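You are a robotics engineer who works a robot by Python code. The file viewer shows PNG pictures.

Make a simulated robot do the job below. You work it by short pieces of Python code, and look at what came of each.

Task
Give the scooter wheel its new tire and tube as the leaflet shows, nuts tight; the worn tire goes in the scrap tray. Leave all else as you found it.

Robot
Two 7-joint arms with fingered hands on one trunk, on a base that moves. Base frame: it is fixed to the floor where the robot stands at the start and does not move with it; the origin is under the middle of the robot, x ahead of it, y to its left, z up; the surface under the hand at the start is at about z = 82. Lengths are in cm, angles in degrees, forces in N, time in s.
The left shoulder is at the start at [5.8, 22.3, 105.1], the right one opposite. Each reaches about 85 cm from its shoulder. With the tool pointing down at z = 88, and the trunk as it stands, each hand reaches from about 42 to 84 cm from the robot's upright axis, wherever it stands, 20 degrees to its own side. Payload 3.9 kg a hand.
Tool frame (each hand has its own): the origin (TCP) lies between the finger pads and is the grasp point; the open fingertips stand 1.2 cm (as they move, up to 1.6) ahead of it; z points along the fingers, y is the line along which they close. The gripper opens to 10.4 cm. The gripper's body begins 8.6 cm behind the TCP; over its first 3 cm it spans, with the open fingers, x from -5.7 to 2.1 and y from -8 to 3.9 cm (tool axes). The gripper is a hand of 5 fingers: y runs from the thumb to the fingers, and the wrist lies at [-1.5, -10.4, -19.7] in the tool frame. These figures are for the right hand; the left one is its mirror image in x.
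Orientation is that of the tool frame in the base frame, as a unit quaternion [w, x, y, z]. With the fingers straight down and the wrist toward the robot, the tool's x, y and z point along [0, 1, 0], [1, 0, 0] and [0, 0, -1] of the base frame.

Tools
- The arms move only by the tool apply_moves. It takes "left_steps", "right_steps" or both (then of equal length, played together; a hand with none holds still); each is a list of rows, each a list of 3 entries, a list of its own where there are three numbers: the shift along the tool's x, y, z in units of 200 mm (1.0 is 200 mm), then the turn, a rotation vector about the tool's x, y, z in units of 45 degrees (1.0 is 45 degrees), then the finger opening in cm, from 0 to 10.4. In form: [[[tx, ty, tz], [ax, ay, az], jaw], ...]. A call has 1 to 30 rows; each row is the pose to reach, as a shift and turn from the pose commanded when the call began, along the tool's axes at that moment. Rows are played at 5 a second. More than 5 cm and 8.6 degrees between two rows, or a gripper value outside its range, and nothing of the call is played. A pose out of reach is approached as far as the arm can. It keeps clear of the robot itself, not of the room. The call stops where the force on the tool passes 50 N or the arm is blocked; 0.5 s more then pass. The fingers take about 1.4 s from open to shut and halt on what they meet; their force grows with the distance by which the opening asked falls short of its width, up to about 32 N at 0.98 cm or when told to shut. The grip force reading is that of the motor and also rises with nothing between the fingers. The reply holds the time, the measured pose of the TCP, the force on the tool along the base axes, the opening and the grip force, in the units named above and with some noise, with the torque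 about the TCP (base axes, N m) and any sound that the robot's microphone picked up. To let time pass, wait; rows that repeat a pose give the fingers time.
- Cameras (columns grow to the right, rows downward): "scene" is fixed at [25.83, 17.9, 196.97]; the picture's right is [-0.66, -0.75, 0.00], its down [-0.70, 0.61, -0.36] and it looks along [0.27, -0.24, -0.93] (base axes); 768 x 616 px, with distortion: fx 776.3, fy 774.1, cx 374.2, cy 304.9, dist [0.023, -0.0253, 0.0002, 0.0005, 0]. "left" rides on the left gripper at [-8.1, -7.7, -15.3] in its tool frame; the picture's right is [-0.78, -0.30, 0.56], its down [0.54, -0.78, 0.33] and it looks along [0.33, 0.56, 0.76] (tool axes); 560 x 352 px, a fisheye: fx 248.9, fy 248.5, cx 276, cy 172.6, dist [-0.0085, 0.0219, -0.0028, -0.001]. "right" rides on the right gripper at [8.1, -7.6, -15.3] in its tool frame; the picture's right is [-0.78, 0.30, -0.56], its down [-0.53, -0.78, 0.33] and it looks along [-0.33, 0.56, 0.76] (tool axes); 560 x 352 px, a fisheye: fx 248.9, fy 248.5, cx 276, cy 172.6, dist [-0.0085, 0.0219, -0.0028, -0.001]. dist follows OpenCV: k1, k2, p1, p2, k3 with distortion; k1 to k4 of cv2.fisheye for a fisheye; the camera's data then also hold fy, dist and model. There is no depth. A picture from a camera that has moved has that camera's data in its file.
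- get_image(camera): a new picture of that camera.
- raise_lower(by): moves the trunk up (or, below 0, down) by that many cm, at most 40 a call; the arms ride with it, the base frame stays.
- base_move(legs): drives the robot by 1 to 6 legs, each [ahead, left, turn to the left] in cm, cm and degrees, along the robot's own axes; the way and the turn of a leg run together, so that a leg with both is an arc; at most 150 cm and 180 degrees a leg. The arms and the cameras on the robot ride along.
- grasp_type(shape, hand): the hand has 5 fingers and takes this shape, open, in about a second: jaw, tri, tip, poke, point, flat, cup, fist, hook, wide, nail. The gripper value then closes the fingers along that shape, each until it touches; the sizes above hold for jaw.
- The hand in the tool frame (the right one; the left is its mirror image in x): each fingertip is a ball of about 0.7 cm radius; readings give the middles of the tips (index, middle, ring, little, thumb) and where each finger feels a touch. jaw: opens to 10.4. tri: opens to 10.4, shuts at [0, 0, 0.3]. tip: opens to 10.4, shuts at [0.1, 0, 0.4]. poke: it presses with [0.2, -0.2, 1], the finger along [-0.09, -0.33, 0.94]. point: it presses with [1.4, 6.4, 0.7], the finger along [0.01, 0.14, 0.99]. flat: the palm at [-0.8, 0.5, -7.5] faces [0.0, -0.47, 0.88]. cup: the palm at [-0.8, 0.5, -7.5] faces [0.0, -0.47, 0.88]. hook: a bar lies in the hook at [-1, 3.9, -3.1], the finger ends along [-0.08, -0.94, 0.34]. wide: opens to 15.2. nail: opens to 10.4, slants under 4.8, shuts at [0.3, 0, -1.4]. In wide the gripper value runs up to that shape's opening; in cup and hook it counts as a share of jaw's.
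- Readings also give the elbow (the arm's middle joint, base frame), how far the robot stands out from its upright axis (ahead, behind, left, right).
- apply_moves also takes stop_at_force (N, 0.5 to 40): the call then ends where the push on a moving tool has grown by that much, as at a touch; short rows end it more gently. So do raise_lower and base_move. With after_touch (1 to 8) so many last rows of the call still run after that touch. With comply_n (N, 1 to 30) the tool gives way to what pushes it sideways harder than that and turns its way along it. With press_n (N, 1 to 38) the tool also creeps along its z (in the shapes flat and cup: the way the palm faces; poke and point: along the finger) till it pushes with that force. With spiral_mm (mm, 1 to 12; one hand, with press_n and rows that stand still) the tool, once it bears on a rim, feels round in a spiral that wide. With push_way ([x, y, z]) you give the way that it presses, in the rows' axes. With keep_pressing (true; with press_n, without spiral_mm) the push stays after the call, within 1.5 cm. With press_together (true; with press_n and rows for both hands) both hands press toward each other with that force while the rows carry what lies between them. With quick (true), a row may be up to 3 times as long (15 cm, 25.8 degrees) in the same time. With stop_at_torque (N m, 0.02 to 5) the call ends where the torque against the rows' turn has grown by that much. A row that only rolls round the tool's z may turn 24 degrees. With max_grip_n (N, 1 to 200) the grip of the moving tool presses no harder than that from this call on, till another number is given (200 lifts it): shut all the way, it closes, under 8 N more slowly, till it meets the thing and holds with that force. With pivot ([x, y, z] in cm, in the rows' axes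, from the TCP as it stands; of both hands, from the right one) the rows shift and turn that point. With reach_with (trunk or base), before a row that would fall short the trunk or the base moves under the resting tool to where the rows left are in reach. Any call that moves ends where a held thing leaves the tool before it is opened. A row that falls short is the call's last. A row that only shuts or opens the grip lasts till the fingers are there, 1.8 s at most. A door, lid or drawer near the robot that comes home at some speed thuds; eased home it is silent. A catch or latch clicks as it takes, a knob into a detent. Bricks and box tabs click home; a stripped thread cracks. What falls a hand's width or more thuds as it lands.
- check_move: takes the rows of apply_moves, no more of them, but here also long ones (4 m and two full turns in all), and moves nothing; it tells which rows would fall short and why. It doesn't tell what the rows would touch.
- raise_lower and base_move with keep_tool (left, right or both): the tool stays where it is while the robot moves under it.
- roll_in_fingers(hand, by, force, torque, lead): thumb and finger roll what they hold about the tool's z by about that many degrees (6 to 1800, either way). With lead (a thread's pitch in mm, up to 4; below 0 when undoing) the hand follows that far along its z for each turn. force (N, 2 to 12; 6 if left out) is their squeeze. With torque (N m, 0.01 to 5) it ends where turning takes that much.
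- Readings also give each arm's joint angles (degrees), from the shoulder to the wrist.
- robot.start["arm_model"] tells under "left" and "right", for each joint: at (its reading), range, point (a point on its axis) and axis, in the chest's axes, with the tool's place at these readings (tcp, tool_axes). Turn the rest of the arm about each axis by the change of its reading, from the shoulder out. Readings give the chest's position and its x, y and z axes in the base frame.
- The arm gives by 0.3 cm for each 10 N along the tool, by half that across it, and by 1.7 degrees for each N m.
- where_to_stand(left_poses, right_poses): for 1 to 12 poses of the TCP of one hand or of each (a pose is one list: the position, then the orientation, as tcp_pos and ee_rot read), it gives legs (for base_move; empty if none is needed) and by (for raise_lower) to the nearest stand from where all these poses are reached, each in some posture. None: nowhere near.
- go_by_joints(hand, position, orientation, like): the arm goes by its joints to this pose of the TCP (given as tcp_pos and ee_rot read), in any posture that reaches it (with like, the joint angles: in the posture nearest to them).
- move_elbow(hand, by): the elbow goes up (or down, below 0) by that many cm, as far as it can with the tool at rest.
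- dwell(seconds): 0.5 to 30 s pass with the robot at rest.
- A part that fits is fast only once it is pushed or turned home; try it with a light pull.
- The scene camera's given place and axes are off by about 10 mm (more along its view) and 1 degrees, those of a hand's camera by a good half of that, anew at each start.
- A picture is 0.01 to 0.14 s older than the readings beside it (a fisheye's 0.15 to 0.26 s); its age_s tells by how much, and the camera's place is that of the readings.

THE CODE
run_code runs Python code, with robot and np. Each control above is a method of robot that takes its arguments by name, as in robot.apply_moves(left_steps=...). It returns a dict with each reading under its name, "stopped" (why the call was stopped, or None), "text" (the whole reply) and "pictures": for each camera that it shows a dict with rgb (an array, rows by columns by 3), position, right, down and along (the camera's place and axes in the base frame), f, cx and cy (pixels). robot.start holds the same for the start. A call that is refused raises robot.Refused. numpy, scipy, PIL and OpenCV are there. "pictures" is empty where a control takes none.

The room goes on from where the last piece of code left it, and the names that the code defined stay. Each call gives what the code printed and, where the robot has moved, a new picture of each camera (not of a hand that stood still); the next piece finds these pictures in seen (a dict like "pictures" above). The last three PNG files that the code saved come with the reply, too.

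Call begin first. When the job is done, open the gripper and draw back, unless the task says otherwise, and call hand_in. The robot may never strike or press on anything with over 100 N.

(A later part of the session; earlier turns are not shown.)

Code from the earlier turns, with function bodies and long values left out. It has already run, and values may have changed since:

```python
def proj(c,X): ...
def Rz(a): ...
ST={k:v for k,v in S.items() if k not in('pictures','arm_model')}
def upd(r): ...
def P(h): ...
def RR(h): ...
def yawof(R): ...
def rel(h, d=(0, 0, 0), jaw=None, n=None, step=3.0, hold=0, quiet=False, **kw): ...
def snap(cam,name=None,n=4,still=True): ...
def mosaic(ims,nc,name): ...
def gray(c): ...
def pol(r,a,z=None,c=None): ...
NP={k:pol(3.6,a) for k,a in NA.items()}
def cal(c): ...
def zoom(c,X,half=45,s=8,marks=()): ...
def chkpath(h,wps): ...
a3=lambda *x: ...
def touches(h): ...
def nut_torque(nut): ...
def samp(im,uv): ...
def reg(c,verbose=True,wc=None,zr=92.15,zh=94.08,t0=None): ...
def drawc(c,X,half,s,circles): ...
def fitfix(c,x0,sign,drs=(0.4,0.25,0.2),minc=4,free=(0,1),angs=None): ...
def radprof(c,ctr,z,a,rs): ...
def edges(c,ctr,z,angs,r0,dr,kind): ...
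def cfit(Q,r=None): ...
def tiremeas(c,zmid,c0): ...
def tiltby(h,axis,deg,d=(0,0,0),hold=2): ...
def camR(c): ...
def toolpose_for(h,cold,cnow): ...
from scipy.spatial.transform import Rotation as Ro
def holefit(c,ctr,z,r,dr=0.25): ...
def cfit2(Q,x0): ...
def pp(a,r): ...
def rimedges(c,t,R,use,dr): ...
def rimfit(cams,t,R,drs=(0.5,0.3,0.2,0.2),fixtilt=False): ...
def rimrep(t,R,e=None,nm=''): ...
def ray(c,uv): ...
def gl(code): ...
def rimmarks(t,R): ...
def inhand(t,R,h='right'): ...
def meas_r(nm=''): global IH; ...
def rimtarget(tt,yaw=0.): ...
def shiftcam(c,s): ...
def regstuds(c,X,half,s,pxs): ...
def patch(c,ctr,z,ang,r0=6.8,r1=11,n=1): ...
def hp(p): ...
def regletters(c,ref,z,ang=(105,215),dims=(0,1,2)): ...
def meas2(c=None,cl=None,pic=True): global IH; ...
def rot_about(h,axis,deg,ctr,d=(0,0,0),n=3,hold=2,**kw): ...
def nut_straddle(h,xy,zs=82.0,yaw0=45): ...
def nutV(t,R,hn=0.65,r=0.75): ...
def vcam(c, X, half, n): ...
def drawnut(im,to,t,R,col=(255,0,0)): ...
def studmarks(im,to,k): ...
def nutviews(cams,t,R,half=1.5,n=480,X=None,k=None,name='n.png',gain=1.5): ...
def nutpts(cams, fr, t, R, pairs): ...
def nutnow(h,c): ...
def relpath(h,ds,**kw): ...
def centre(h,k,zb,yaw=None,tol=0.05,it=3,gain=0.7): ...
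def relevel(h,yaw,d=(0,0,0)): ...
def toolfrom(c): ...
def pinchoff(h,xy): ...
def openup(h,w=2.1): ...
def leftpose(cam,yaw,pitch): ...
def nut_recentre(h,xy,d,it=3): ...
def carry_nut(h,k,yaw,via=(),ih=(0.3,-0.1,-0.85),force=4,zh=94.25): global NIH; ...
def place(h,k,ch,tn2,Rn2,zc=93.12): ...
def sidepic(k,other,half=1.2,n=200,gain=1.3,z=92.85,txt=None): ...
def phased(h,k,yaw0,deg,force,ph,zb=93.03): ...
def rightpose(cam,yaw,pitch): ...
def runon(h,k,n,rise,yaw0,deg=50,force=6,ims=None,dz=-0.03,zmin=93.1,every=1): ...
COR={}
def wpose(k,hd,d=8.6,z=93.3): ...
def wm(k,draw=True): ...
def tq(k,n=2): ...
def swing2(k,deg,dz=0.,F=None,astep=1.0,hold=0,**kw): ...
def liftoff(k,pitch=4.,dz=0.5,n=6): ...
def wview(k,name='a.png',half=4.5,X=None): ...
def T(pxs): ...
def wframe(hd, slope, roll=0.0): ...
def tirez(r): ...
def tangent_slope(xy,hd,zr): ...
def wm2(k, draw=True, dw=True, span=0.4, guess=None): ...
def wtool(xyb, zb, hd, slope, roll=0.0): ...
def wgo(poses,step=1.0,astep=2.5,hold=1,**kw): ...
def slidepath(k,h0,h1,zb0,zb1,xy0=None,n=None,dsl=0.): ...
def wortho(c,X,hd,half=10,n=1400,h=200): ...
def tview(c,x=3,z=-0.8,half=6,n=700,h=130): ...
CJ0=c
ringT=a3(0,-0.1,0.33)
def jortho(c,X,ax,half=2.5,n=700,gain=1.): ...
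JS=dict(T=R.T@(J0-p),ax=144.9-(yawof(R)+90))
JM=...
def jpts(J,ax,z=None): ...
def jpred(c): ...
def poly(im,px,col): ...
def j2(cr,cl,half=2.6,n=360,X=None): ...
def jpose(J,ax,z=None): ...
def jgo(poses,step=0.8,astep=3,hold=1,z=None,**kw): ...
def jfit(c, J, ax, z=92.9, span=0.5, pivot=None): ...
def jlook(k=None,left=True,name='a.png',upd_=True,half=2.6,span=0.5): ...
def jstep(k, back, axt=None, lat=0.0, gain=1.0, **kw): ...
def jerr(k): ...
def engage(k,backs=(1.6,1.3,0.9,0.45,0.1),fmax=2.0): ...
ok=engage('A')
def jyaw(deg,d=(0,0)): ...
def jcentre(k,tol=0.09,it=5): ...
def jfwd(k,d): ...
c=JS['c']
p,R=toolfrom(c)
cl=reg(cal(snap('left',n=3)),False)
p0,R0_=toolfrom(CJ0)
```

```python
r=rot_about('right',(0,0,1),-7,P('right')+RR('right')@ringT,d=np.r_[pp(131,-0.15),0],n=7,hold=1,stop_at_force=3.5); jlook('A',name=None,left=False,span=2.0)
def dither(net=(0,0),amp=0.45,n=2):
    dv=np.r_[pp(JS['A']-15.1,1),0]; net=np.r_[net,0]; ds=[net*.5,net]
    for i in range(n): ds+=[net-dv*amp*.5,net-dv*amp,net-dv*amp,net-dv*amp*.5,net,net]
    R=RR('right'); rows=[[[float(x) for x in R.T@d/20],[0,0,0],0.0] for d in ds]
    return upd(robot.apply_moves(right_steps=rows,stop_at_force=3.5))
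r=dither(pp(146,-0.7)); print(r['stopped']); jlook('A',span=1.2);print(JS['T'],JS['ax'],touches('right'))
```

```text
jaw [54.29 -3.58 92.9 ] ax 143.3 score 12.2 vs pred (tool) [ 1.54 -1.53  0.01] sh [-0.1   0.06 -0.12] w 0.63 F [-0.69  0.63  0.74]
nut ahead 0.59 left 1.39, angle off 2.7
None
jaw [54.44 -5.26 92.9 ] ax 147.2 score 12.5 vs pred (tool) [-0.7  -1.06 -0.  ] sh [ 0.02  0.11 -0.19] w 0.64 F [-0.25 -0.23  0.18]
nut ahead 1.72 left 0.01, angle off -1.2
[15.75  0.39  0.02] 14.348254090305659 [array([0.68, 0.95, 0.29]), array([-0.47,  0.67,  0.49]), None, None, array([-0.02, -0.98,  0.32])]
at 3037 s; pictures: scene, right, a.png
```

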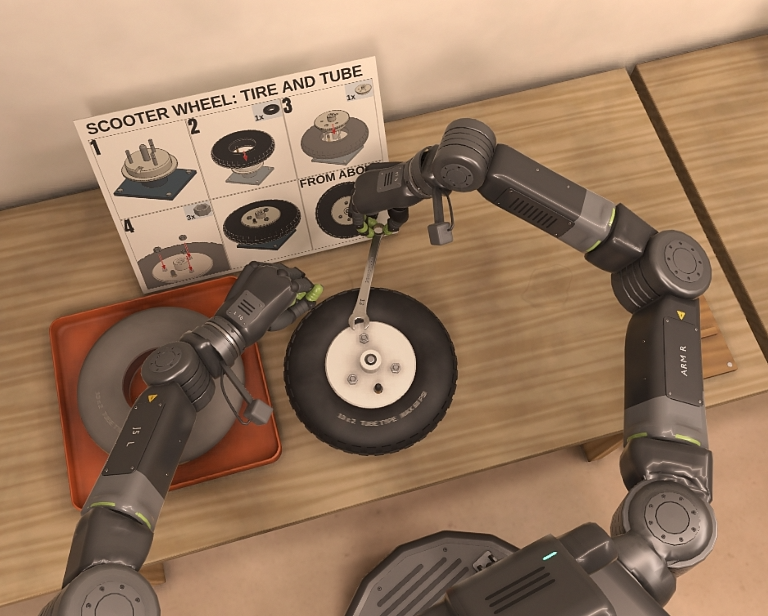

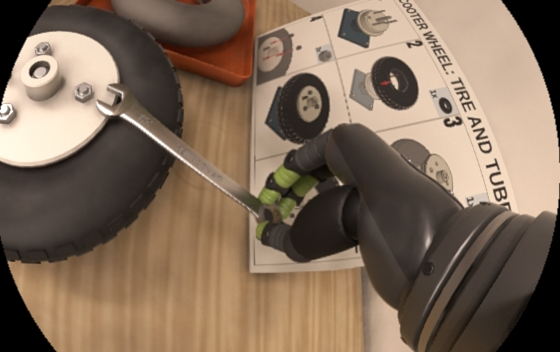

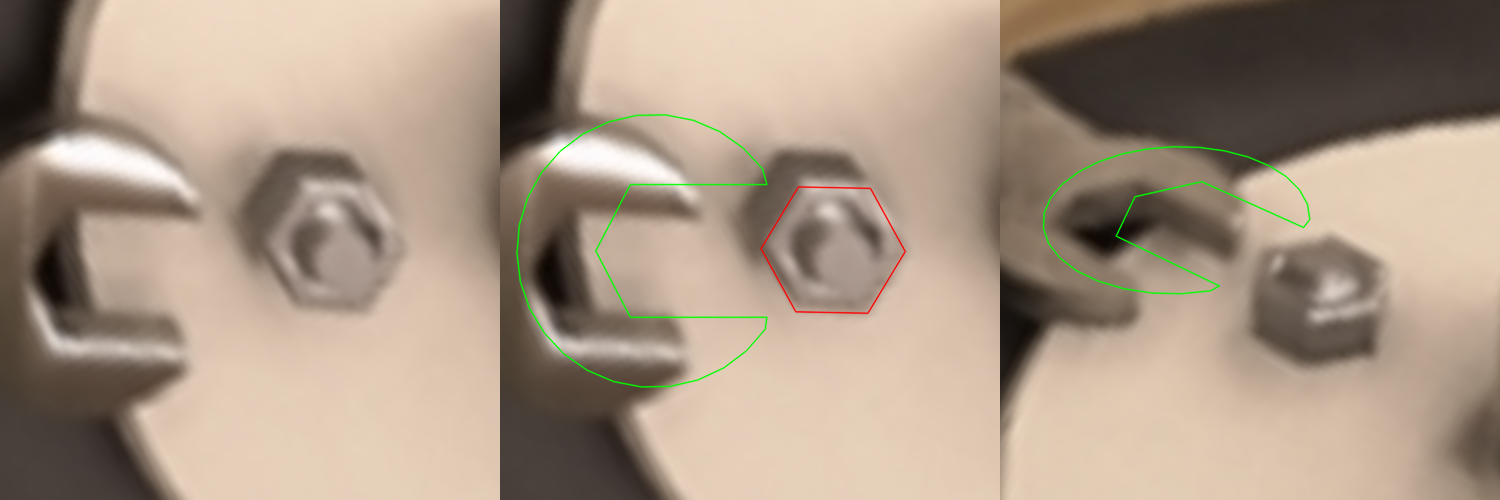

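```python
_p=[];_n=[]
for i in range(len(JM)-1):
    a_,b_=JM[i],JM[i+1]; L=np.linalg.norm(b_-a_); m=max(1,int(L/.15))
    for t in (np.arange(m)+.5)/m: _p.append(a_+(b_-a_)*t); _n.append(np.array([(b_-a_)[1],-(b_-a_)[0]])/L)
JP,JN=np.array(_p),np.array(_n)
def j3(pts,J,ax,roll=0.):
    hdv=np.r_[pp(ax-15.1,1),0]; Rm=Ro.from_rotvec(hdv*np.radians(roll)).as_matrix()@Rz(ax)
    return J+np.c_[pts,np.zeros(len(pts))]@Rm.T
def jscore(cs,J,ax,roll=0.):
    s=0
    for c,g in cs:
        f=lambda q: samp(g,proj(c,j3(q,J,ax,roll)))
        s+=np.clip(np.abs(f(JP+JN*.06)-f(JP-JN*.06)),0,25).mean()
    return s/len(cs)
def jfit2(c,cl=None,z=92.9,full=False,aspan=9):
    p,R=toolfrom(c); rw=(p+R@ringT)[:2]; d0=yawof(R)+90; cs=[(c,gray(c))]; best=(-1,)
    mk=lambda d,L,z: np.r_[rw+pp(d,L),z]
    for d in d0+np.arange(-aspan,aspan+.01,.35):
        for L in (14.95,15.1,15.25):
            v=jscore(cs,mk(d,L,z),d+15.1)
            if v>best[0]: best=(v,d,L)
    _,d1,L1=best
    for d in d1+np.arange(-.4,.41,.1):
        for L in L1+np.arange(-.15,.16,.05):
            v=jscore(cs,mk(d,L,z),d+15.1)
            if v>best[0]: best=(v,d,L)
    v,d,L=best; roll=0.
    if full:
        from scipy.optimize import minimize
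        cs.append((cl,gray(cl))); bb=None
        for r0 in (-10,0,10):
            o=minimize(lambda x:-jscore(cs,mk(d+x[0]*3.8,L+x[1],z+x[2]),d+x[0]*3.8+15.1,x[3]*40),[0,0,0,r0/40],method='Nelder-Mead',options=dict(initial_simplex=np.array([0,0,0,r0/40])+np.vstack([np.zeros(4),np.eye(4)*.08]),xatol=.005,fatol=.01))
            if bb is None or o.fun<bb.fun: bb=o
        x=bb.x; d+=x[0]*3.8; L+=x[1]; z+=x[2]; roll=x[3]*40; v=-bb.fun
    return mk(d,L,z),d+15.1,v,L,roll
def jlook(k=None,left=True,name='a.png',half=2.6,full=False,dw=True):
    if dw: upd(robot.dwell(seconds=0.5))
    cr=reg(cal(snap('right',n=3)),False); p,R=toolfrom(cr); JS['sh']=p-P('right'); JS['c']=cr
    cl=reg(cal(snap('left',n=3)),False) if left else None
    J,ax,s,L,roll=jfit2(cr,cl,full=full); JS['J'],JS['A'],JS['s']=J,ax,s
    JS['T']=R.T@(J-p); JS['ax']=(ax-(yawof(R)+90)+180)%360-180
    t='jaw %s ax %.1f L %.2f roll %.0f sc %.0f | in hand %.1f w %.2f F %s'%(J.round(2),ax,L,roll,s,JS['ax']-15.1,ST['right_gripper_width'],(R.T@np.array(ST['right_mean force'])).round(1))
    if k: t+=' | ahead %.2f left %.2f ang %.1f'%jerr(k)
    print(t)
    if not name: return
    X=J if k is None else (J+np.r_[NP[k][:2],92.9])/2; O=j3(JM,J,ax,roll)
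    im,to=jortho(cr,X,ax,half,500); poly(im,to(cr['position']+(O-cr['position'])*((X[2]-cr['position'][2])/(O[:,2]-cr['position'][2]))[:,None]),(0,255,0)); ims=[jortho(cr,X,ax,half,500)[0],im]
    if k: poly(im,to(np.array([pol(.75,COR[k]+60*i,92.9,NP[k][:2]) for i in range(7)])),(255,0,0))
    if left:
        im,to,frm=vcam(cl,X,half,500); poly(im,to(O),(0,255,0)); ims.append(im)
    mosaic(ims,3,name); return ims
jlook('A',name=None); jlook('A',full=True,dw=False);
```

```text
jaw [55.26 -5.35 92.9 ] ax 144.0 L 15.15 roll 0 sc 19 | in hand -3.9 w 0.89 F [ 0.5 -0.2  0.3] | ahead 2.43 left 0.52 ang 2.0
jaw [55.23 -5.39 92.81] ax 144.2 L 15.15 roll 3 sc 19 | in hand -3.8 w 0.89 F [ 0.5 -0.2  0.3] | ahead 2.43 left 0.46 ang 1.8
at 3037 s; pictures: scene, a.png
```

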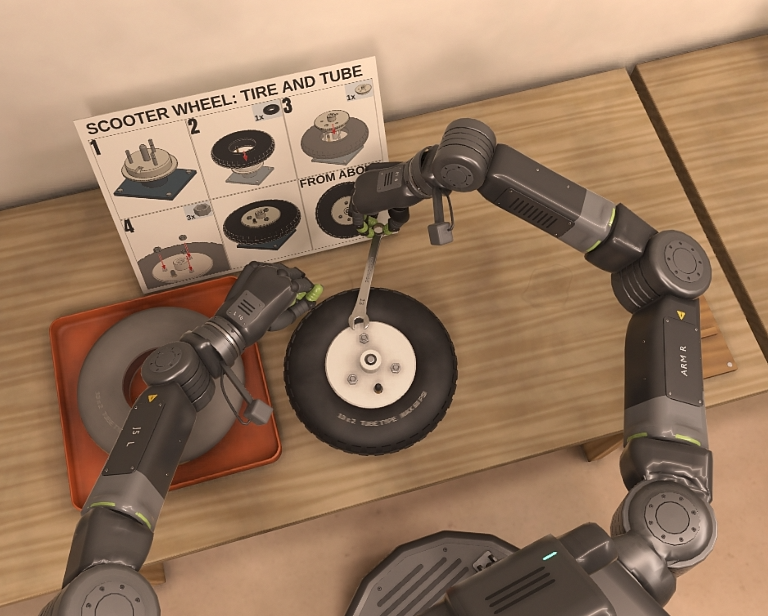

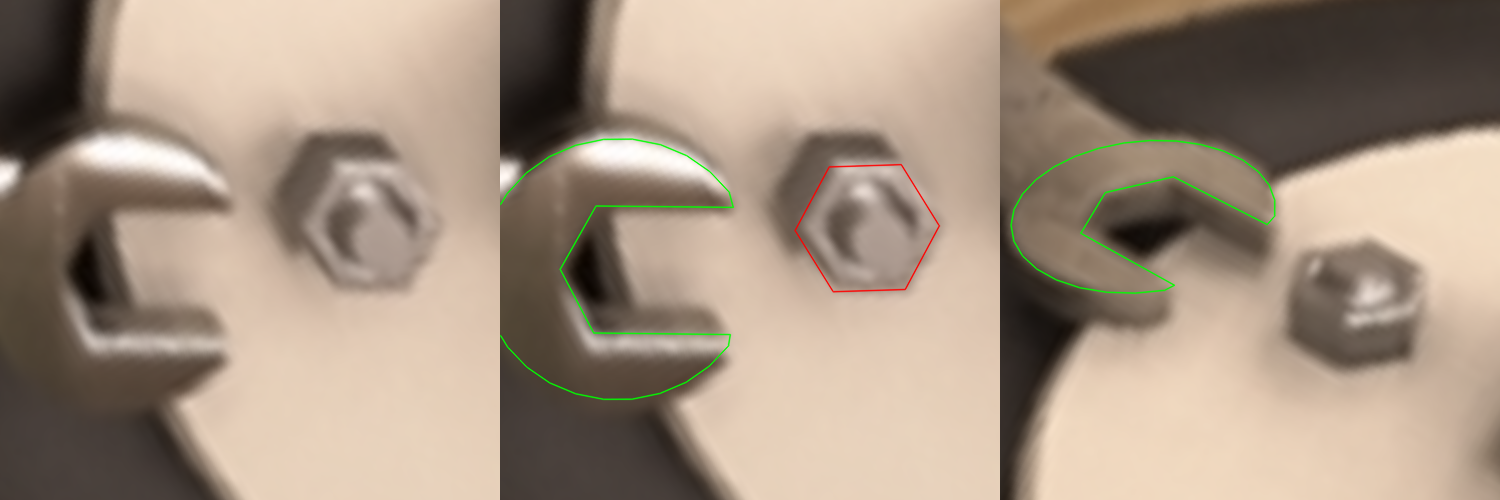

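```python
def jalign(k,back=2.0,tol=0.1,it=4):
    for i in range(it):
        a_,l_,g_=jerr(k)
        if abs(l_)<tol and abs(a_-back)<0.2 and abs(g_)<2.5: return True
        if abs(g_)>1.5:
            r=rot_about('right',(0,0,1),g_,JS['J']-JS['sh'],n=max(2,int(abs(g_)/1.5)),hold=0,stop_at_force=3.5)
        r=dither(pp(JS['A'],a_-back)+pp(JS['A']+90,l_),n=1)
        jlook(k,name=None,left=False)
        if r['stopped'] or JS['s']<15: print('stop',r['stopped']); return False
    return abs(jerr(k)[1])<tol
print(jalign('A')); jlook('A',dw=False);
```

```text
jaw [55.05 -5.17 92.9 ] ax 144.2 L 15.15 roll 0 sc 20 | in hand -5.2 w 0.85 F [-0.3  0.1  0.2] | ahead 2.16 left 0.53 ang 1.8
jaw [54.5 -5.6 92.9] ax 146.7 L 15.15 roll 0 sc 21 | in hand -4.4 w 0.81 F [0.4 0.1 0.5] | ahead 1.96 left -0.23 ang -0.7
jaw [54.44 -5.73 92.9 ] ax 148.0 L 15.10 roll 0 sc 21 | in hand -3.2 w 0.84 F [ 0.  -0.1  0.5] | ahead 1.96 left -0.41 ang -2.0
jaw [54.82 -5.18 92.9 ] ax 144.6 L 15.15 roll 0 sc 20 | in hand -4.8 w 0.82 F [ 0.2 -0.3  0.2] | ahead 1.98 left 0.37 ang 1.4
False
jaw [54.82 -5.18 92.9 ] ax 144.6 L 15.15 roll 0 sc 20 | in hand -4.8 w 0.82 F [ 0.2 -0.3  0.2] | ahead 1.98 left 0.37 ang 1.4
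at 3050 s; pictures: scene, right, a.png
```

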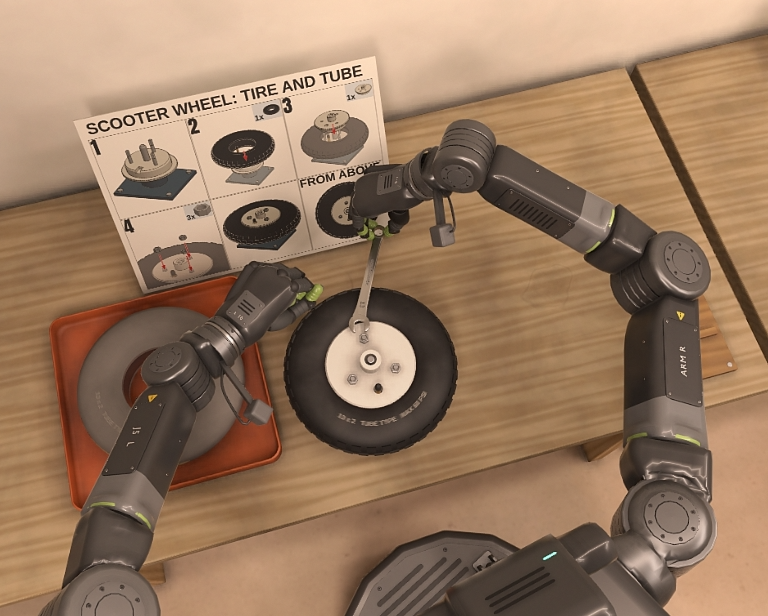

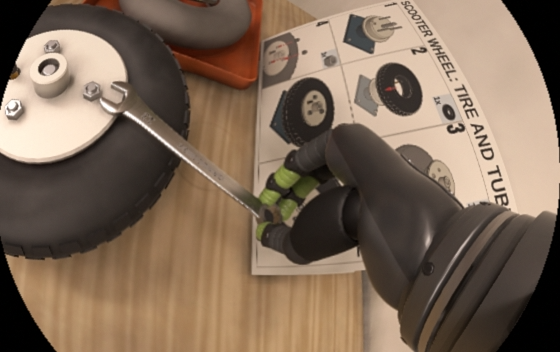

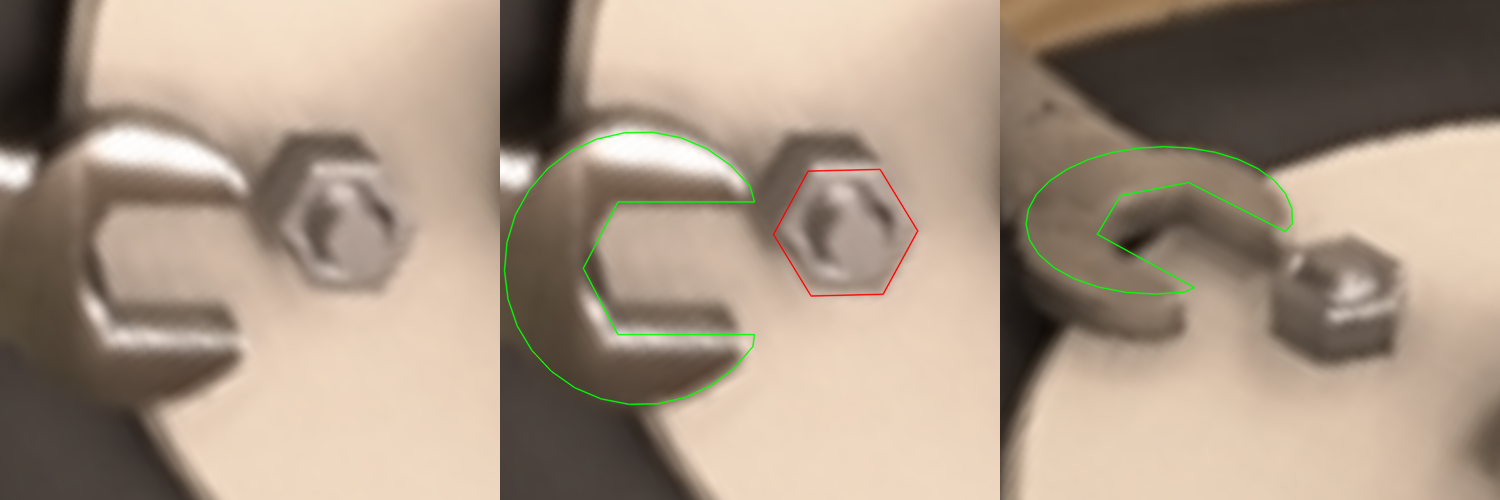

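```python
def rock(k,n=10,amp=2.0,adv=0.14,fmax=1.6):
    off=0.
    for i in range(n):
        a_,l_,g_=jerr(k); fx=(RR('right').T@np.array(ST['right_mean force']))[0]
        if a_<1.2 or JS['s']<14: break
        if abs(l_)>0.62 and a_<1.9: print('too far aside'); break
        da=np.clip(l_*3.9*1.0+np.sign(l_)*(0.5 if abs(l_)>.1 else 0),-amp,amp)
        lim=1.42+0.577*abs(l_)+0.1      # where a tip meets the nut
        d=adv if fx>-fmax else (0 if fx>-2.5 else -0.08)
        if a_>lim+.15 and fx>-0.8: d=min(0.3,a_-lim)
        r=jyaw(da,pp(JS['A'],d)); off+=da; print('  yaw %.1f adv %.2f'%(da,d),end=' '); jlook(k,name=None,left=False)
        if r['stopped']: print(r['stopped']); break
    return off
off=rock('A',6); print(off); jlook('A',dw=False);
```

```text
yaw 1.9 adv 0.24 jaw [54.51 -5.29 92.9 ] ax 146.0 L 15.05 roll 0 sc 21 | in hand -5.1 w 0.82 F [-0.   0.1  0.7] | ahead 1.79 left 0.07 ang 0.0
  yaw 0.3 adv 0.24 jaw [54.06 -5.25 92.9 ] ax 146.7 L 15.10 roll 0 sc 21 | in hand -4.9 w 0.82 F [ 0.4 -0.2  0.4] | ahead 1.40 left -0.17 ang -0.7
  yaw -1.2 adv 0.14 jaw [54.01 -5.18 92.9 ] ax 146.6 L 15.10 roll 0 sc 21 | in hand -3.8 w 0.82 F [-0.2  0.1  0.1] | ahead 1.31 left -0.13 ang -0.6
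  yaw -1.0 adv 0.14 jaw [53.93 -5.13 92.9 ] ax 146.6 L 15.05 roll 0 sc 20 | in hand -2.7 w 0.82 F [0.  0.  0.7] | ahead 1.22 left -0.15 ang -0.6
  yaw -1.1 adv 0.14 jaw [53.8  -5.07 92.9 ] ax 146.7 L 15.10 roll 0 sc 21 | in hand -1.7 w 0.81 F [-0.2 -0.3  0.5] | ahead 1.08 left -0.16 ang -0.7
-1.059891916042923
jaw [53.8  -5.07 92.9 ] ax 146.7 L 15.10 roll 0 sc 20 | in hand -1.7 w 0.81 F [-0.2 -0.3  0.5] | ahead 1.08 left -0.16 ang -0.7
at 3056 s; pictures: scene, right, a.png
```

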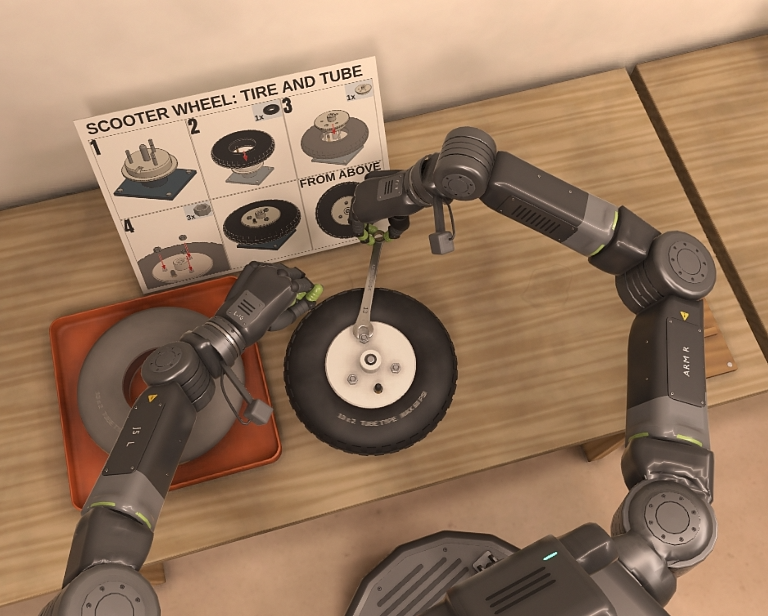

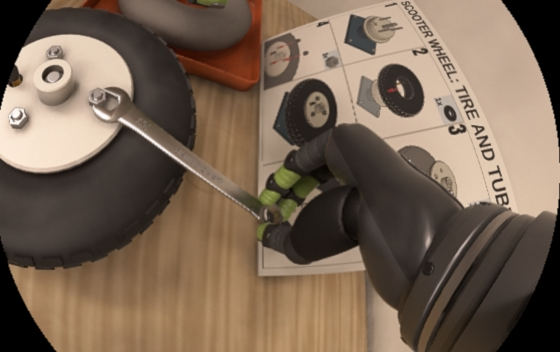

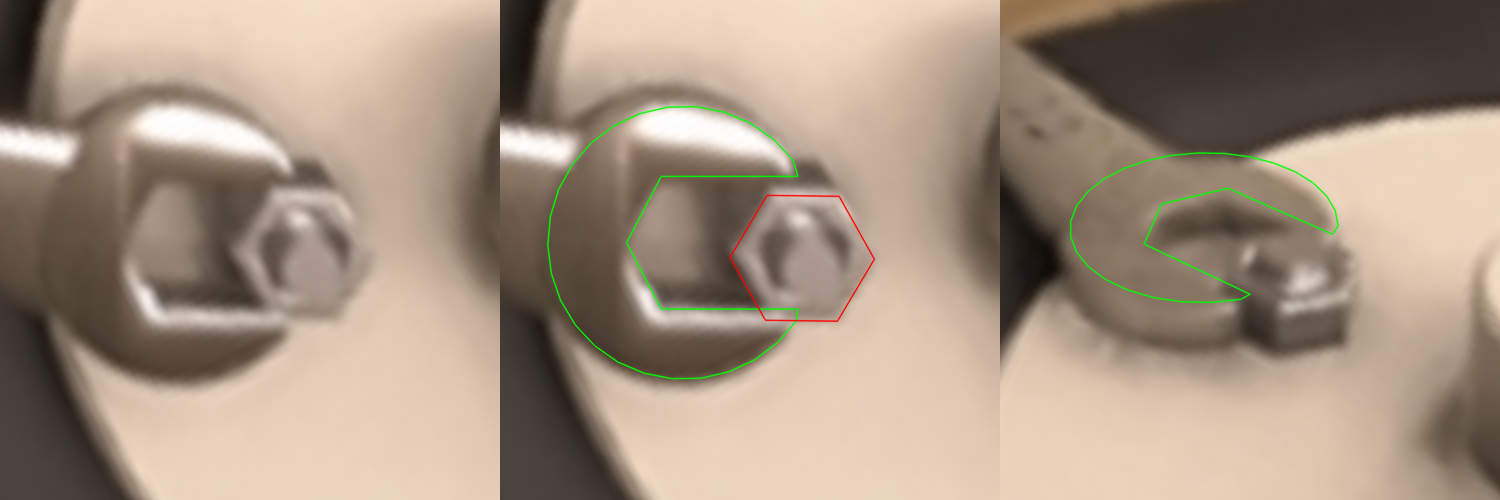

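```python
def jerr(k):
    d=NP[k][:2]-JS['J'][:2]; return d@pp(JS['A'],1),d@pp(JS['A']+90,1)+0.14,(COR[k]-JS['A']+30)%60-30
def seat(k):
    for i in range(6):
        a_=jerr(k)[0]
        if a_<0.14: return True
        f,s=jfwd(k,min(0.4,a_-0.03))
        if f<-1.5 or s: print('blocked',f,s); return jerr(k)[0]<0.3
    return jerr(k)[0]<0.3
def jtq(k,n=2):
    Ts=[];Fs=[]
    for i in range(n):
        upd(robot.dwell(seconds=0.5)); t_,F_=nut_torque(NP[k][:2]-JS['sh'][:2]); Ts.append(t_);Fs.append(F_)
    return np.mean(Ts),RR('right').T@np.mean(Fs,0)
CURVE={k:[] for k in 'ABC'}
def jturn(k,deg,Ft=None,astep=1.0,sf=7):
    ex=RR('right')[:,0]; d=np.zeros(3)
    if Ft is not None: d=ex*np.clip((Ft[0]+0.5)*0.04,-.1,.1)   # keep a slight push toward the nut
    r=rot_about('right',(0,0,1),-deg,np.r_[NP[k][:2]-JS['sh'][:2],92.6],d=d,n=max(1,int(np.ceil(abs(deg)/astep))),hold=0,stop_at_force=sf)
    T_,Ft=jtq(k); jlook(k,name=None,left=False,dw=False); tt=touches('right')
    print('     T %.2f'%T_,'Ft',Ft.round(1),'gf',ST['right_gripper_force'],[None if t is None else t.round(1).tolist() for t in (tt[0],tt[1],tt[4])],r['stopped'] or '',[l for l in ST['text'].split('\n') if 'sound' in l or 'hear' in l],[l for l in r['text'].split('\n') if 'sound' in l or 'hear' in l])
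    CURVE[k].append((JS['A'],T_)); return T_,Ft,r['stopped']
ok=seat('A'); print(ok)
if ok:
    Ft=None
    for i in range(5):
        T_,Ft,s=jturn('A',4,Ft)
        if s or T_>0.5 or ST['right_gripper_width']<0.5 or jerr('A')[0]>0.5: break
jlook('A',dw=False);
```

```text
jaw [53.62 -4.96 92.9 ] ax 146.5 L 15.00 roll 0 sc 19 | in hand -1.9 w 0.86 F [0.2 0.2 0.4] | ahead 0.86 left -0.03 ang -0.5
jaw [53.25 -4.53 92.9 ] ax 146.0 L 15.10 roll 0 sc 21 | in hand -2.3 w 0.85 F [-0.3 -0.1  0.1] | ahead 0.32 left 0.13 ang -0.0
jaw [53.1  -4.49 92.9 ] ax 146.1 L 15.00 roll 0 sc 21 | in hand -2.2 w 0.69 F [-2.2 -0.5  0.4] | ahead 0.17 left 0.07 ang -0.1
blocked -2.1636192332683564 None
True
jaw [53.01 -4.49 92.9 ] ax 142.6 L 15.05 roll 0 sc 21 | in hand -1.7 w 0.66 F [-2.6 -0.   0.4] | ahead 0.11 left 0.03 ang 3.4
     T 0.04 Ft [-2.5  0.   0.3] gf 7.5 [[0.6, 0.8, 0.4], [-0.6, 0.8, 0.4], [-0.0, -1.1, 0.3]]  [] []
jaw [53.02 -4.48 92.9 ] ax 138.2 L 15.10 roll 0 sc 20 | in hand -2.2 w 0.72 F [-1.7  0.7  0.3] | ahead 0.12 left 0.06 ang 7.8
     T 0.12 Ft [-1.7  0.7  0.4] gf 5.2 [[0.8, 0.9, 0.4], [-0.5, 0.7, 0.4], [0.0, -0.9, 0.3]]  [] []
jaw [53.13 -4.52 92.9 ] ax 134.2 L 15.05 roll 0 sc 19 | in hand -2.1 w 0.80 F [-1.4  1.1  0.1] | ahead 0.22 left 0.12 ang 11.8
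     T 0.14 Ft [-1.3  0.9  0. ] gf 7.6 [[0.7, 0.9, 0.4], [-0.5, 0.7, 0.4], [-0.1, -1.0, 0.2]]  [] []
jaw [52.99 -4.38 92.9 ] ax 130.2 L 15.25 roll 0 sc 20 | in hand -2.2 w 0.72 F [-0.9  1.7  0.6] | ahead 0.03 left 0.11 ang 15.8
     T 0.19 Ft [-0.5  1.2  0.7] gf 6.2 [[0.7, 0.9, 0.4], [-0.4, 0.7, 0.4], [-0.1, -1.0, 0.4]]  [] []
jaw [53.04 -4.39 92.9 ] ax 126.2 L 15.25 roll 0 sc 19 | in hand -1.9 w 0.73 F [1.  1.3 0.8] | ahead 0.07 left 0.15 ang 19.8
     T 0.22 Ft [1.1 1.3 0.9] gf 5.6 [[0.7, 0.8, 0.4], [-0.5, 0.7, 0.4], [0.0, -1.0, 0.3]]  [] []
jaw [53.05 -4.39 92.9 ] ax 126.2 L 15.25 roll 0 sc 19 | in hand -1.9 w 0.73 F [1.  1.3 0.8] | ahead 0.07 left 0.15 ang 19.8
at 3073 s; pictures: scene, right, a.png
```

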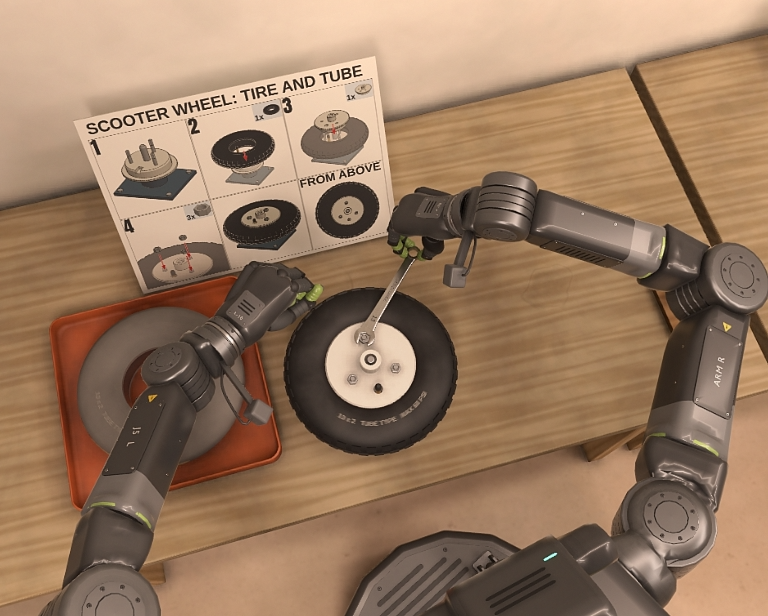

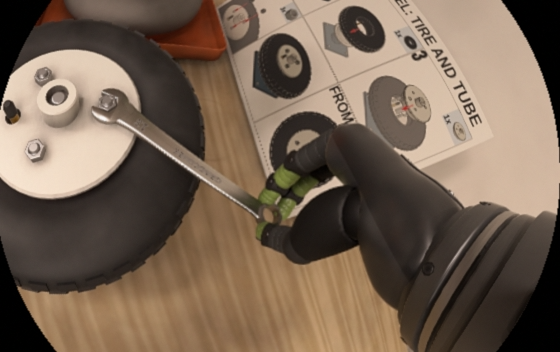

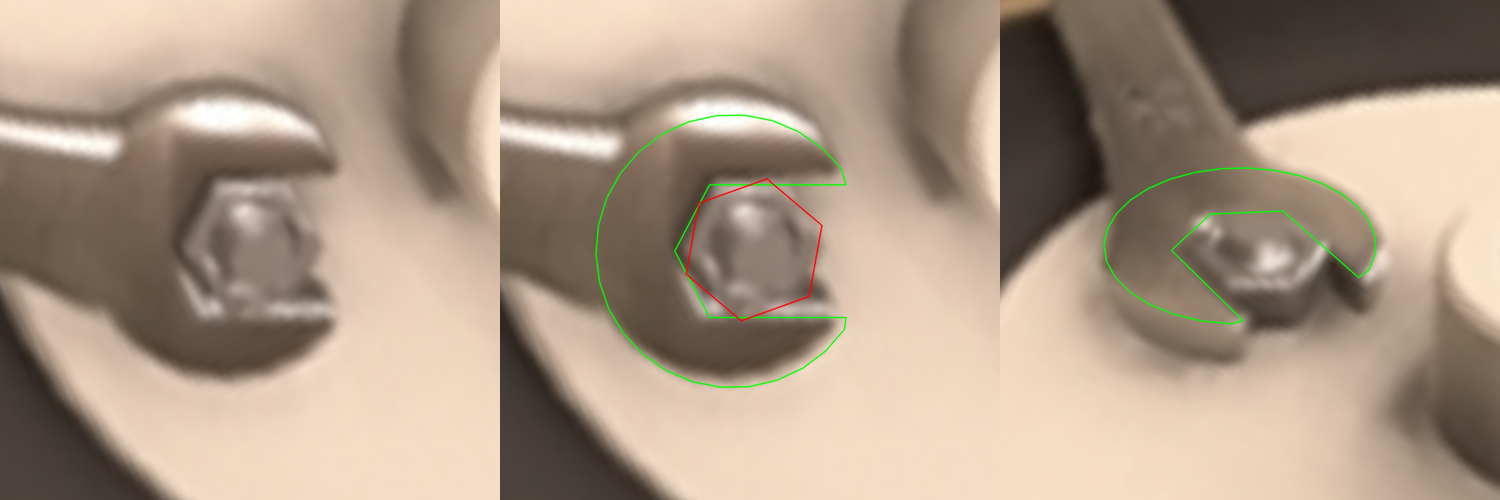

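```python
def stroke_(k,axmin,Tmax,step=5,Ft=None):
    while JS['A']-step>axmin-0.5:
        T_,Ft,s=jturn(k,step,Ft)
        if s or T_>Tmax or ST['right_gripper_width']<0.45 or jerr(k)[0]>0.45 or JS['s']<13: return T_,s
    return T_,None
print(stroke_('A',85,0.6,Ft=a3(1.1,1.3,.9))); jlook('A',dw=False);
```

```text
jaw [53.09 -4.48 92.9 ] ax 121.1 L 15.10 roll 0 sc 19 | in hand -2.2 w 0.69 F [-0.7  1.   0.6] | ahead 0.17 left 0.16 ang 24.9
     T 0.18 Ft [-0.4  1.3  0.5] gf 5.7 [[0.6, 0.9, 0.4], [-0.4, 0.7, 0.3], [0.0, -0.9, 0.3]]  [] []
jaw [53.02 -4.43 92.9 ] ax 116.5 L 15.15 roll 0 sc 19 | in hand -1.8 w 0.81 F [-0.9  1.7  0.5] | ahead 0.10 left 0.13 ang 29.5
     T 0.29 Ft [-0.5  1.8  0.5] gf 8.0 [[0.7, 1.1, 0.5], [-0.6, 0.7, 0.4], [0.0, -0.9, 0.4]]  [] []
jaw [53.04 -4.44 92.9 ] ax 110.8 L 15.20 roll 0 sc 19 | in hand -2.6 w 0.82 F [0.5 1.7 0.5] | ahead 0.11 left 0.15 ang -24.8
     T 0.30 Ft [0.5 1.9 0.7] gf 5.7 [[0.8, 0.9, 0.4], [-0.5, 0.7, 0.4], [-0.0, -1.0, 0.3]]  [] []
jaw [53.01 -4.5  92.9 ] ax 106.5 L 15.10 roll 0 sc 18 | in hand -1.8 w 0.64 F [-1.7  1.8 -0. ] | ahead 0.16 left 0.12 ang -20.5
     T 0.26 Ft [-1.7  1.8  0.3] gf 8.0 [[0.7, 0.9, 0.4], [-0.6, 0.7, 0.5], [0.0, -0.8, 0.2]]  [] []
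jaw [53.01 -4.47 92.9 ] ax 101.2 L 15.20 roll 0 sc 19 | in hand -2.3 w 0.61 F [2.1 2.2 0.7] | ahead 0.13 left 0.13 ang -15.2
     T 0.31 Ft [1.9 2.2 0.5] gf 8.0 [[0.8, 0.9, 0.4], [-0.5, 0.7, 0.4], [0.1, -1.0, 0.3]]  [] []
jaw [53.01 -4.53 92.9 ] ax 96.3 L 15.10 roll 0 sc 19 | in hand -1.9 w 0.64 F [-1.   2.1  0.9] | ahead 0.19 left 0.14 ang -10.3
     T 0.34 Ft [-1.   2.2  0.5] gf 7.4 [[0.6, 0.9, 0.4], [-0.6, 0.7, 0.4], [0.0, -0.9, 0.3]]  [] []
jaw [53.01 -4.54 92.9 ] ax 91.0 L 15.10 roll 0 sc 19 | in hand -2.3 w 0.64 F [-2.1  2.9  0.4] | ahead 0.20 left 0.16 ang -5.0
     T 0.43 Ft [-1.9  2.6  0.3] gf 8.2 [[0.7, 0.9, 0.4], [-0.6, 0.7, 0.5], [0.0, -1.0, 0.2]]  [] []
jaw [52.98 -4.52 92.9 ] ax 85.8 L 15.15 roll 0 sc 18 | in hand -2.3 w 0.63 F [0.5 2.8 0.7] | ahead 0.18 left 0.14 ang 0.2
     T 0.45 Ft [0.4 2.8 0.5] gf 7.8 [[0.7, 1.1, 0.4], [-0.6, 0.6, 0.4], [-0.0, -0.9, 0.3]]  [] []
(np.float64(0.4522832618541744), None)
jaw [52.98 -4.52 92.9 ] ax 85.8 L 15.15 roll 0 sc 19 | in hand -2.3 w 0.63 F [0.5 2.8 0.7] | ahead 0.18 left 0.14 ang 0.2
at 3093 s; pictures: scene, right, a.png
```

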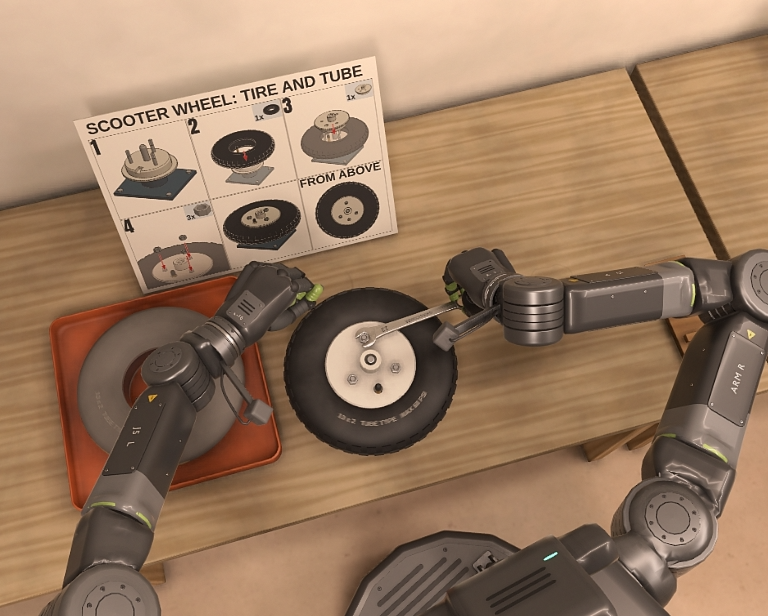

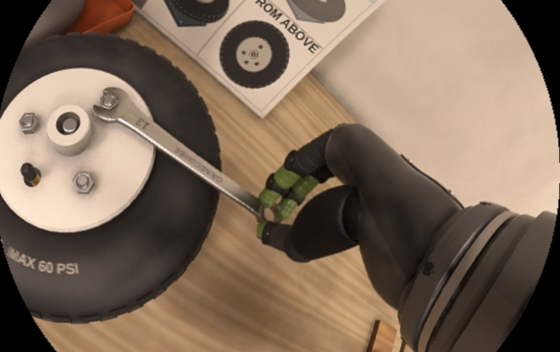

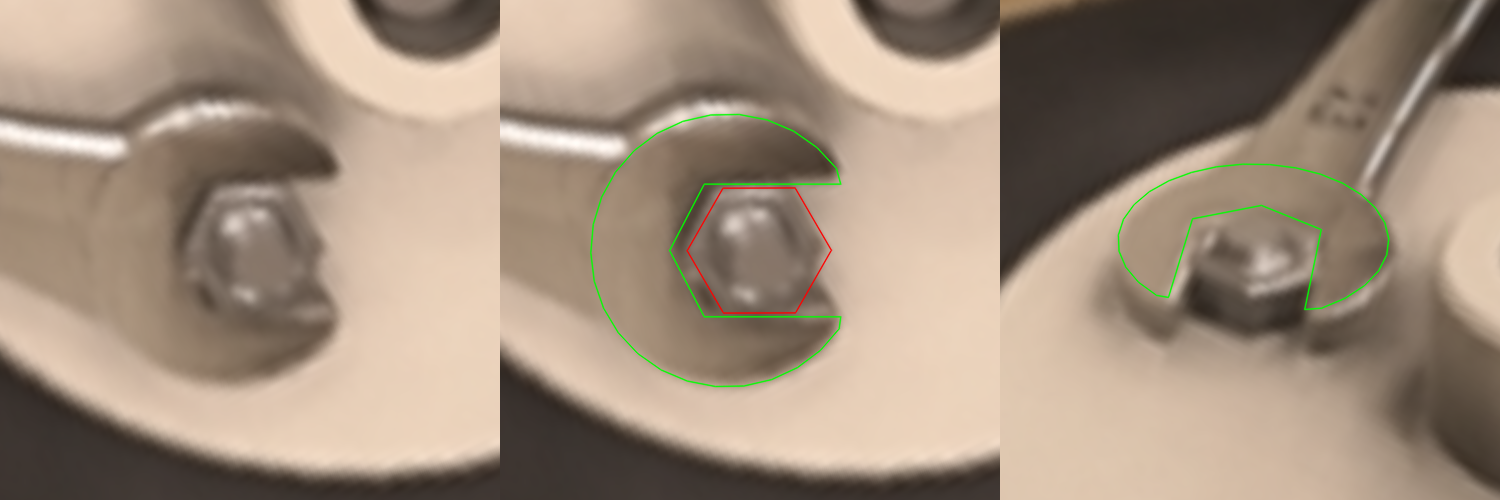

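```python
print(ST['right_joint angles'])
def swingchk(k,degs):
    C=np.r_[NP[k][:2]-JS['sh'][:2],0]; p0,R0_=P('right'),RR('right')
    n,t=chkpath('right',[(C+Rz(-d)@(p0-C),Rz(-d)@R0_) for d in degs]); return t[:t.find('\nright fingertips')]
for m in (20,30,40): print(m,swingchk('A',np.arange(5,m+1,5)))
print(stroke_('A',65,0.75,Ft=a3(0.4,2.8,.5))); print(ST['right_joint angles']); jlook('A',dw=False);
```

```text
[89.1, 70.6, -64.7, 134.2, 62.5, -96.0, 74.2]
20 every row is in reach
30 every row is in reach
40 every row is in reach
jaw [52.9  -4.52 92.9 ] ax 81.6 L 15.10 roll 0 sc 19 | in hand -1.5 w 0.63 F [-1.7  3.   0.5] | ahead 0.19 left 0.08 ang 4.4
     T 0.45 Ft [-1.6  3.   0.4] gf 7.9 [[0.6, 1.1, 0.4], [-0.6, 0.6, 0.4], [0.0, -0.9, 0.3]]  [] []
jaw [52.97 -4.51 92.9 ] ax 76.4 L 15.15 roll 0 sc 19 | in hand -2.0 w 0.63 F [0.7 2.8 0.5] | ahead 0.17 left 0.16 ang 9.6
     T 0.49 Ft [0.7 3.2 0.4] gf 7.4 [[0.8, 1.1, 0.4], [-0.7, 0.7, 0.5], [0.0, -0.9, 0.3]]  [] []
jaw [52.89 -4.51 92.9 ] ax 71.5 L 15.15 roll 0 sc 19 | in hand -2.1 w 0.63 F [1.4 3.  0.7] | ahead 0.20 left 0.10 ang 14.5
     T 0.44 Ft [1.5 2.9 0.6] gf 8.4 [[0.8, 1.0, 0.4], [-0.5, 0.7, 0.4], [0.0, -0.9, 0.3]]  [] []
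jaw [52.93 -4.51 92.9 ] ax 65.9 L 15.15 roll 0 sc 19 | in hand -2.0 w 0.67 F [-1.8  2.8  0.6] | ahead 0.18 left 0.15 ang 20.1
     T 0.49 Ft [-1.7  3.2  0.7] gf 8.2 [[0.6, 1.0, 0.4], [-0.6, 0.7, 0.4], [-0.1, -0.8, 0.2]]  [] []
(np.float64(0.48787325234247825), None)
[103.6, 61.8, -80.3, 141.4, 67.7, -112.5, 108.4]
jaw [52.93 -4.51 92.9 ] ax 65.9 L 15.15 roll 0 sc 19 | in hand -2.0 w 0.67 F [-1.8  2.8  0.6] | ahead 0.18 left 0.15 ang 20.1
at 3103 s; pictures: scene, right, a.png
```

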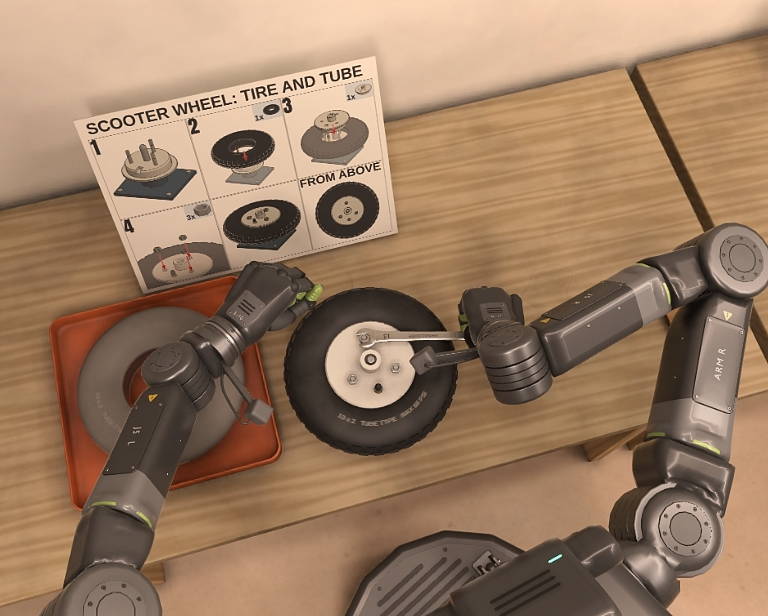

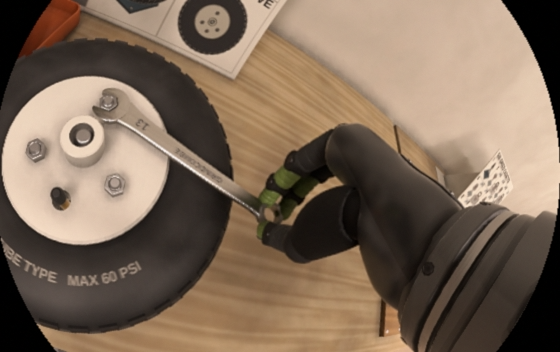

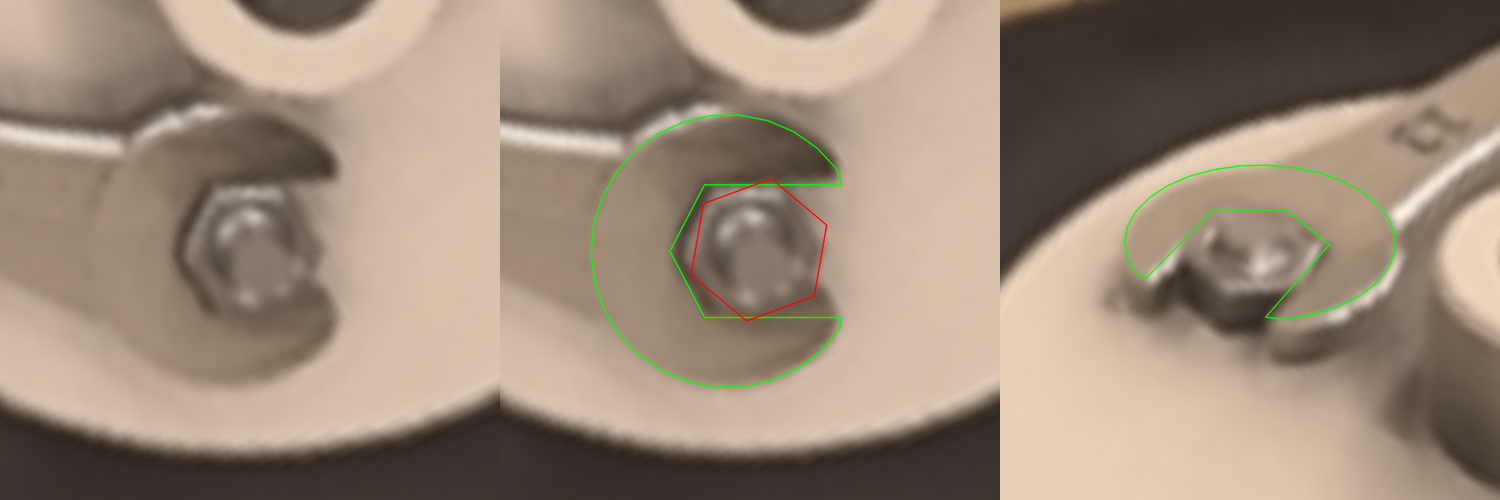

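```python
print(stroke_('A',46,0.85,Ft=a3(-1.7,3.2,.5))); print(ST['right_joint angles'],ST['right_elbow']); jlook('A',dw=False);
```

```text
jaw [52.89 -4.5  92.9 ] ax 61.3 L 15.15 roll 0 sc 18 | in hand -1.8 w 0.67 F [0.4 3.2 0.5] | ahead 0.19 left 0.13 ang 24.7
     T 0.51 Ft [0.3 3.2 0.4] gf 7.5 [[0.7, 1.0, 0.5], [-0.5, 0.7, 0.4], [0.0, -0.9, 0.3]]  [] []
jaw [52.92 -4.53 92.9 ] ax 56.5 L 15.15 roll 0 sc 19 | in hand -1.5 w 0.67 F [-1.   3.7  0.4] | ahead 0.19 left 0.19 ang 29.5
     T 0.58 Ft [-1.2  3.6  0.3] gf 7.8 [[0.7, 1.0, 0.4], [-0.6, 0.8, 0.4], [-0.0, -0.9, 0.3]]  [] []
jaw [52.87 -4.51 92.9 ] ax 51.4 L 15.15 roll 0 sc 18 | in hand -1.9 w 0.66 F [2.1 3.1 0.5] | ahead 0.21 left 0.15 ang -25.4
     T 0.48 Ft [1.8 3.1 0.4] gf 7.5 [[0.7, 1.0, 0.4], [-0.6, 0.7, 0.4], [0.0, -0.9, 0.3]]  [] []
jaw [52.87 -4.5  92.9 ] ax 46.4 L 15.15 roll 0 sc 18 | in hand -2.0 w 0.66 F [0.3 3.3 0.3] | ahead 0.20 left 0.17 ang -20.4
     T 0.55 Ft [0.3 3.5 0.3] gf 7.9 [[0.7, 1.0, 0.5], [-0.4, 0.7, 0.4], [-0.0, -0.9, 0.4]]  [] []
(np.float64(0.5480459937627706), None)
[131.0, 43.7, -110.6, 141.0, 88.2, -106.4, 147.1] [31.17, -33.4, 120.79]
jaw [52.87 -4.5  92.9 ] ax 46.4 L 15.15 roll 0 sc 18 | in hand -2.0 w 0.66 F [0.3 3.3 0.3] | ahead 0.20 left 0.17 ang -20.4
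at 3113 s; pictures: scene, right, a.png
```

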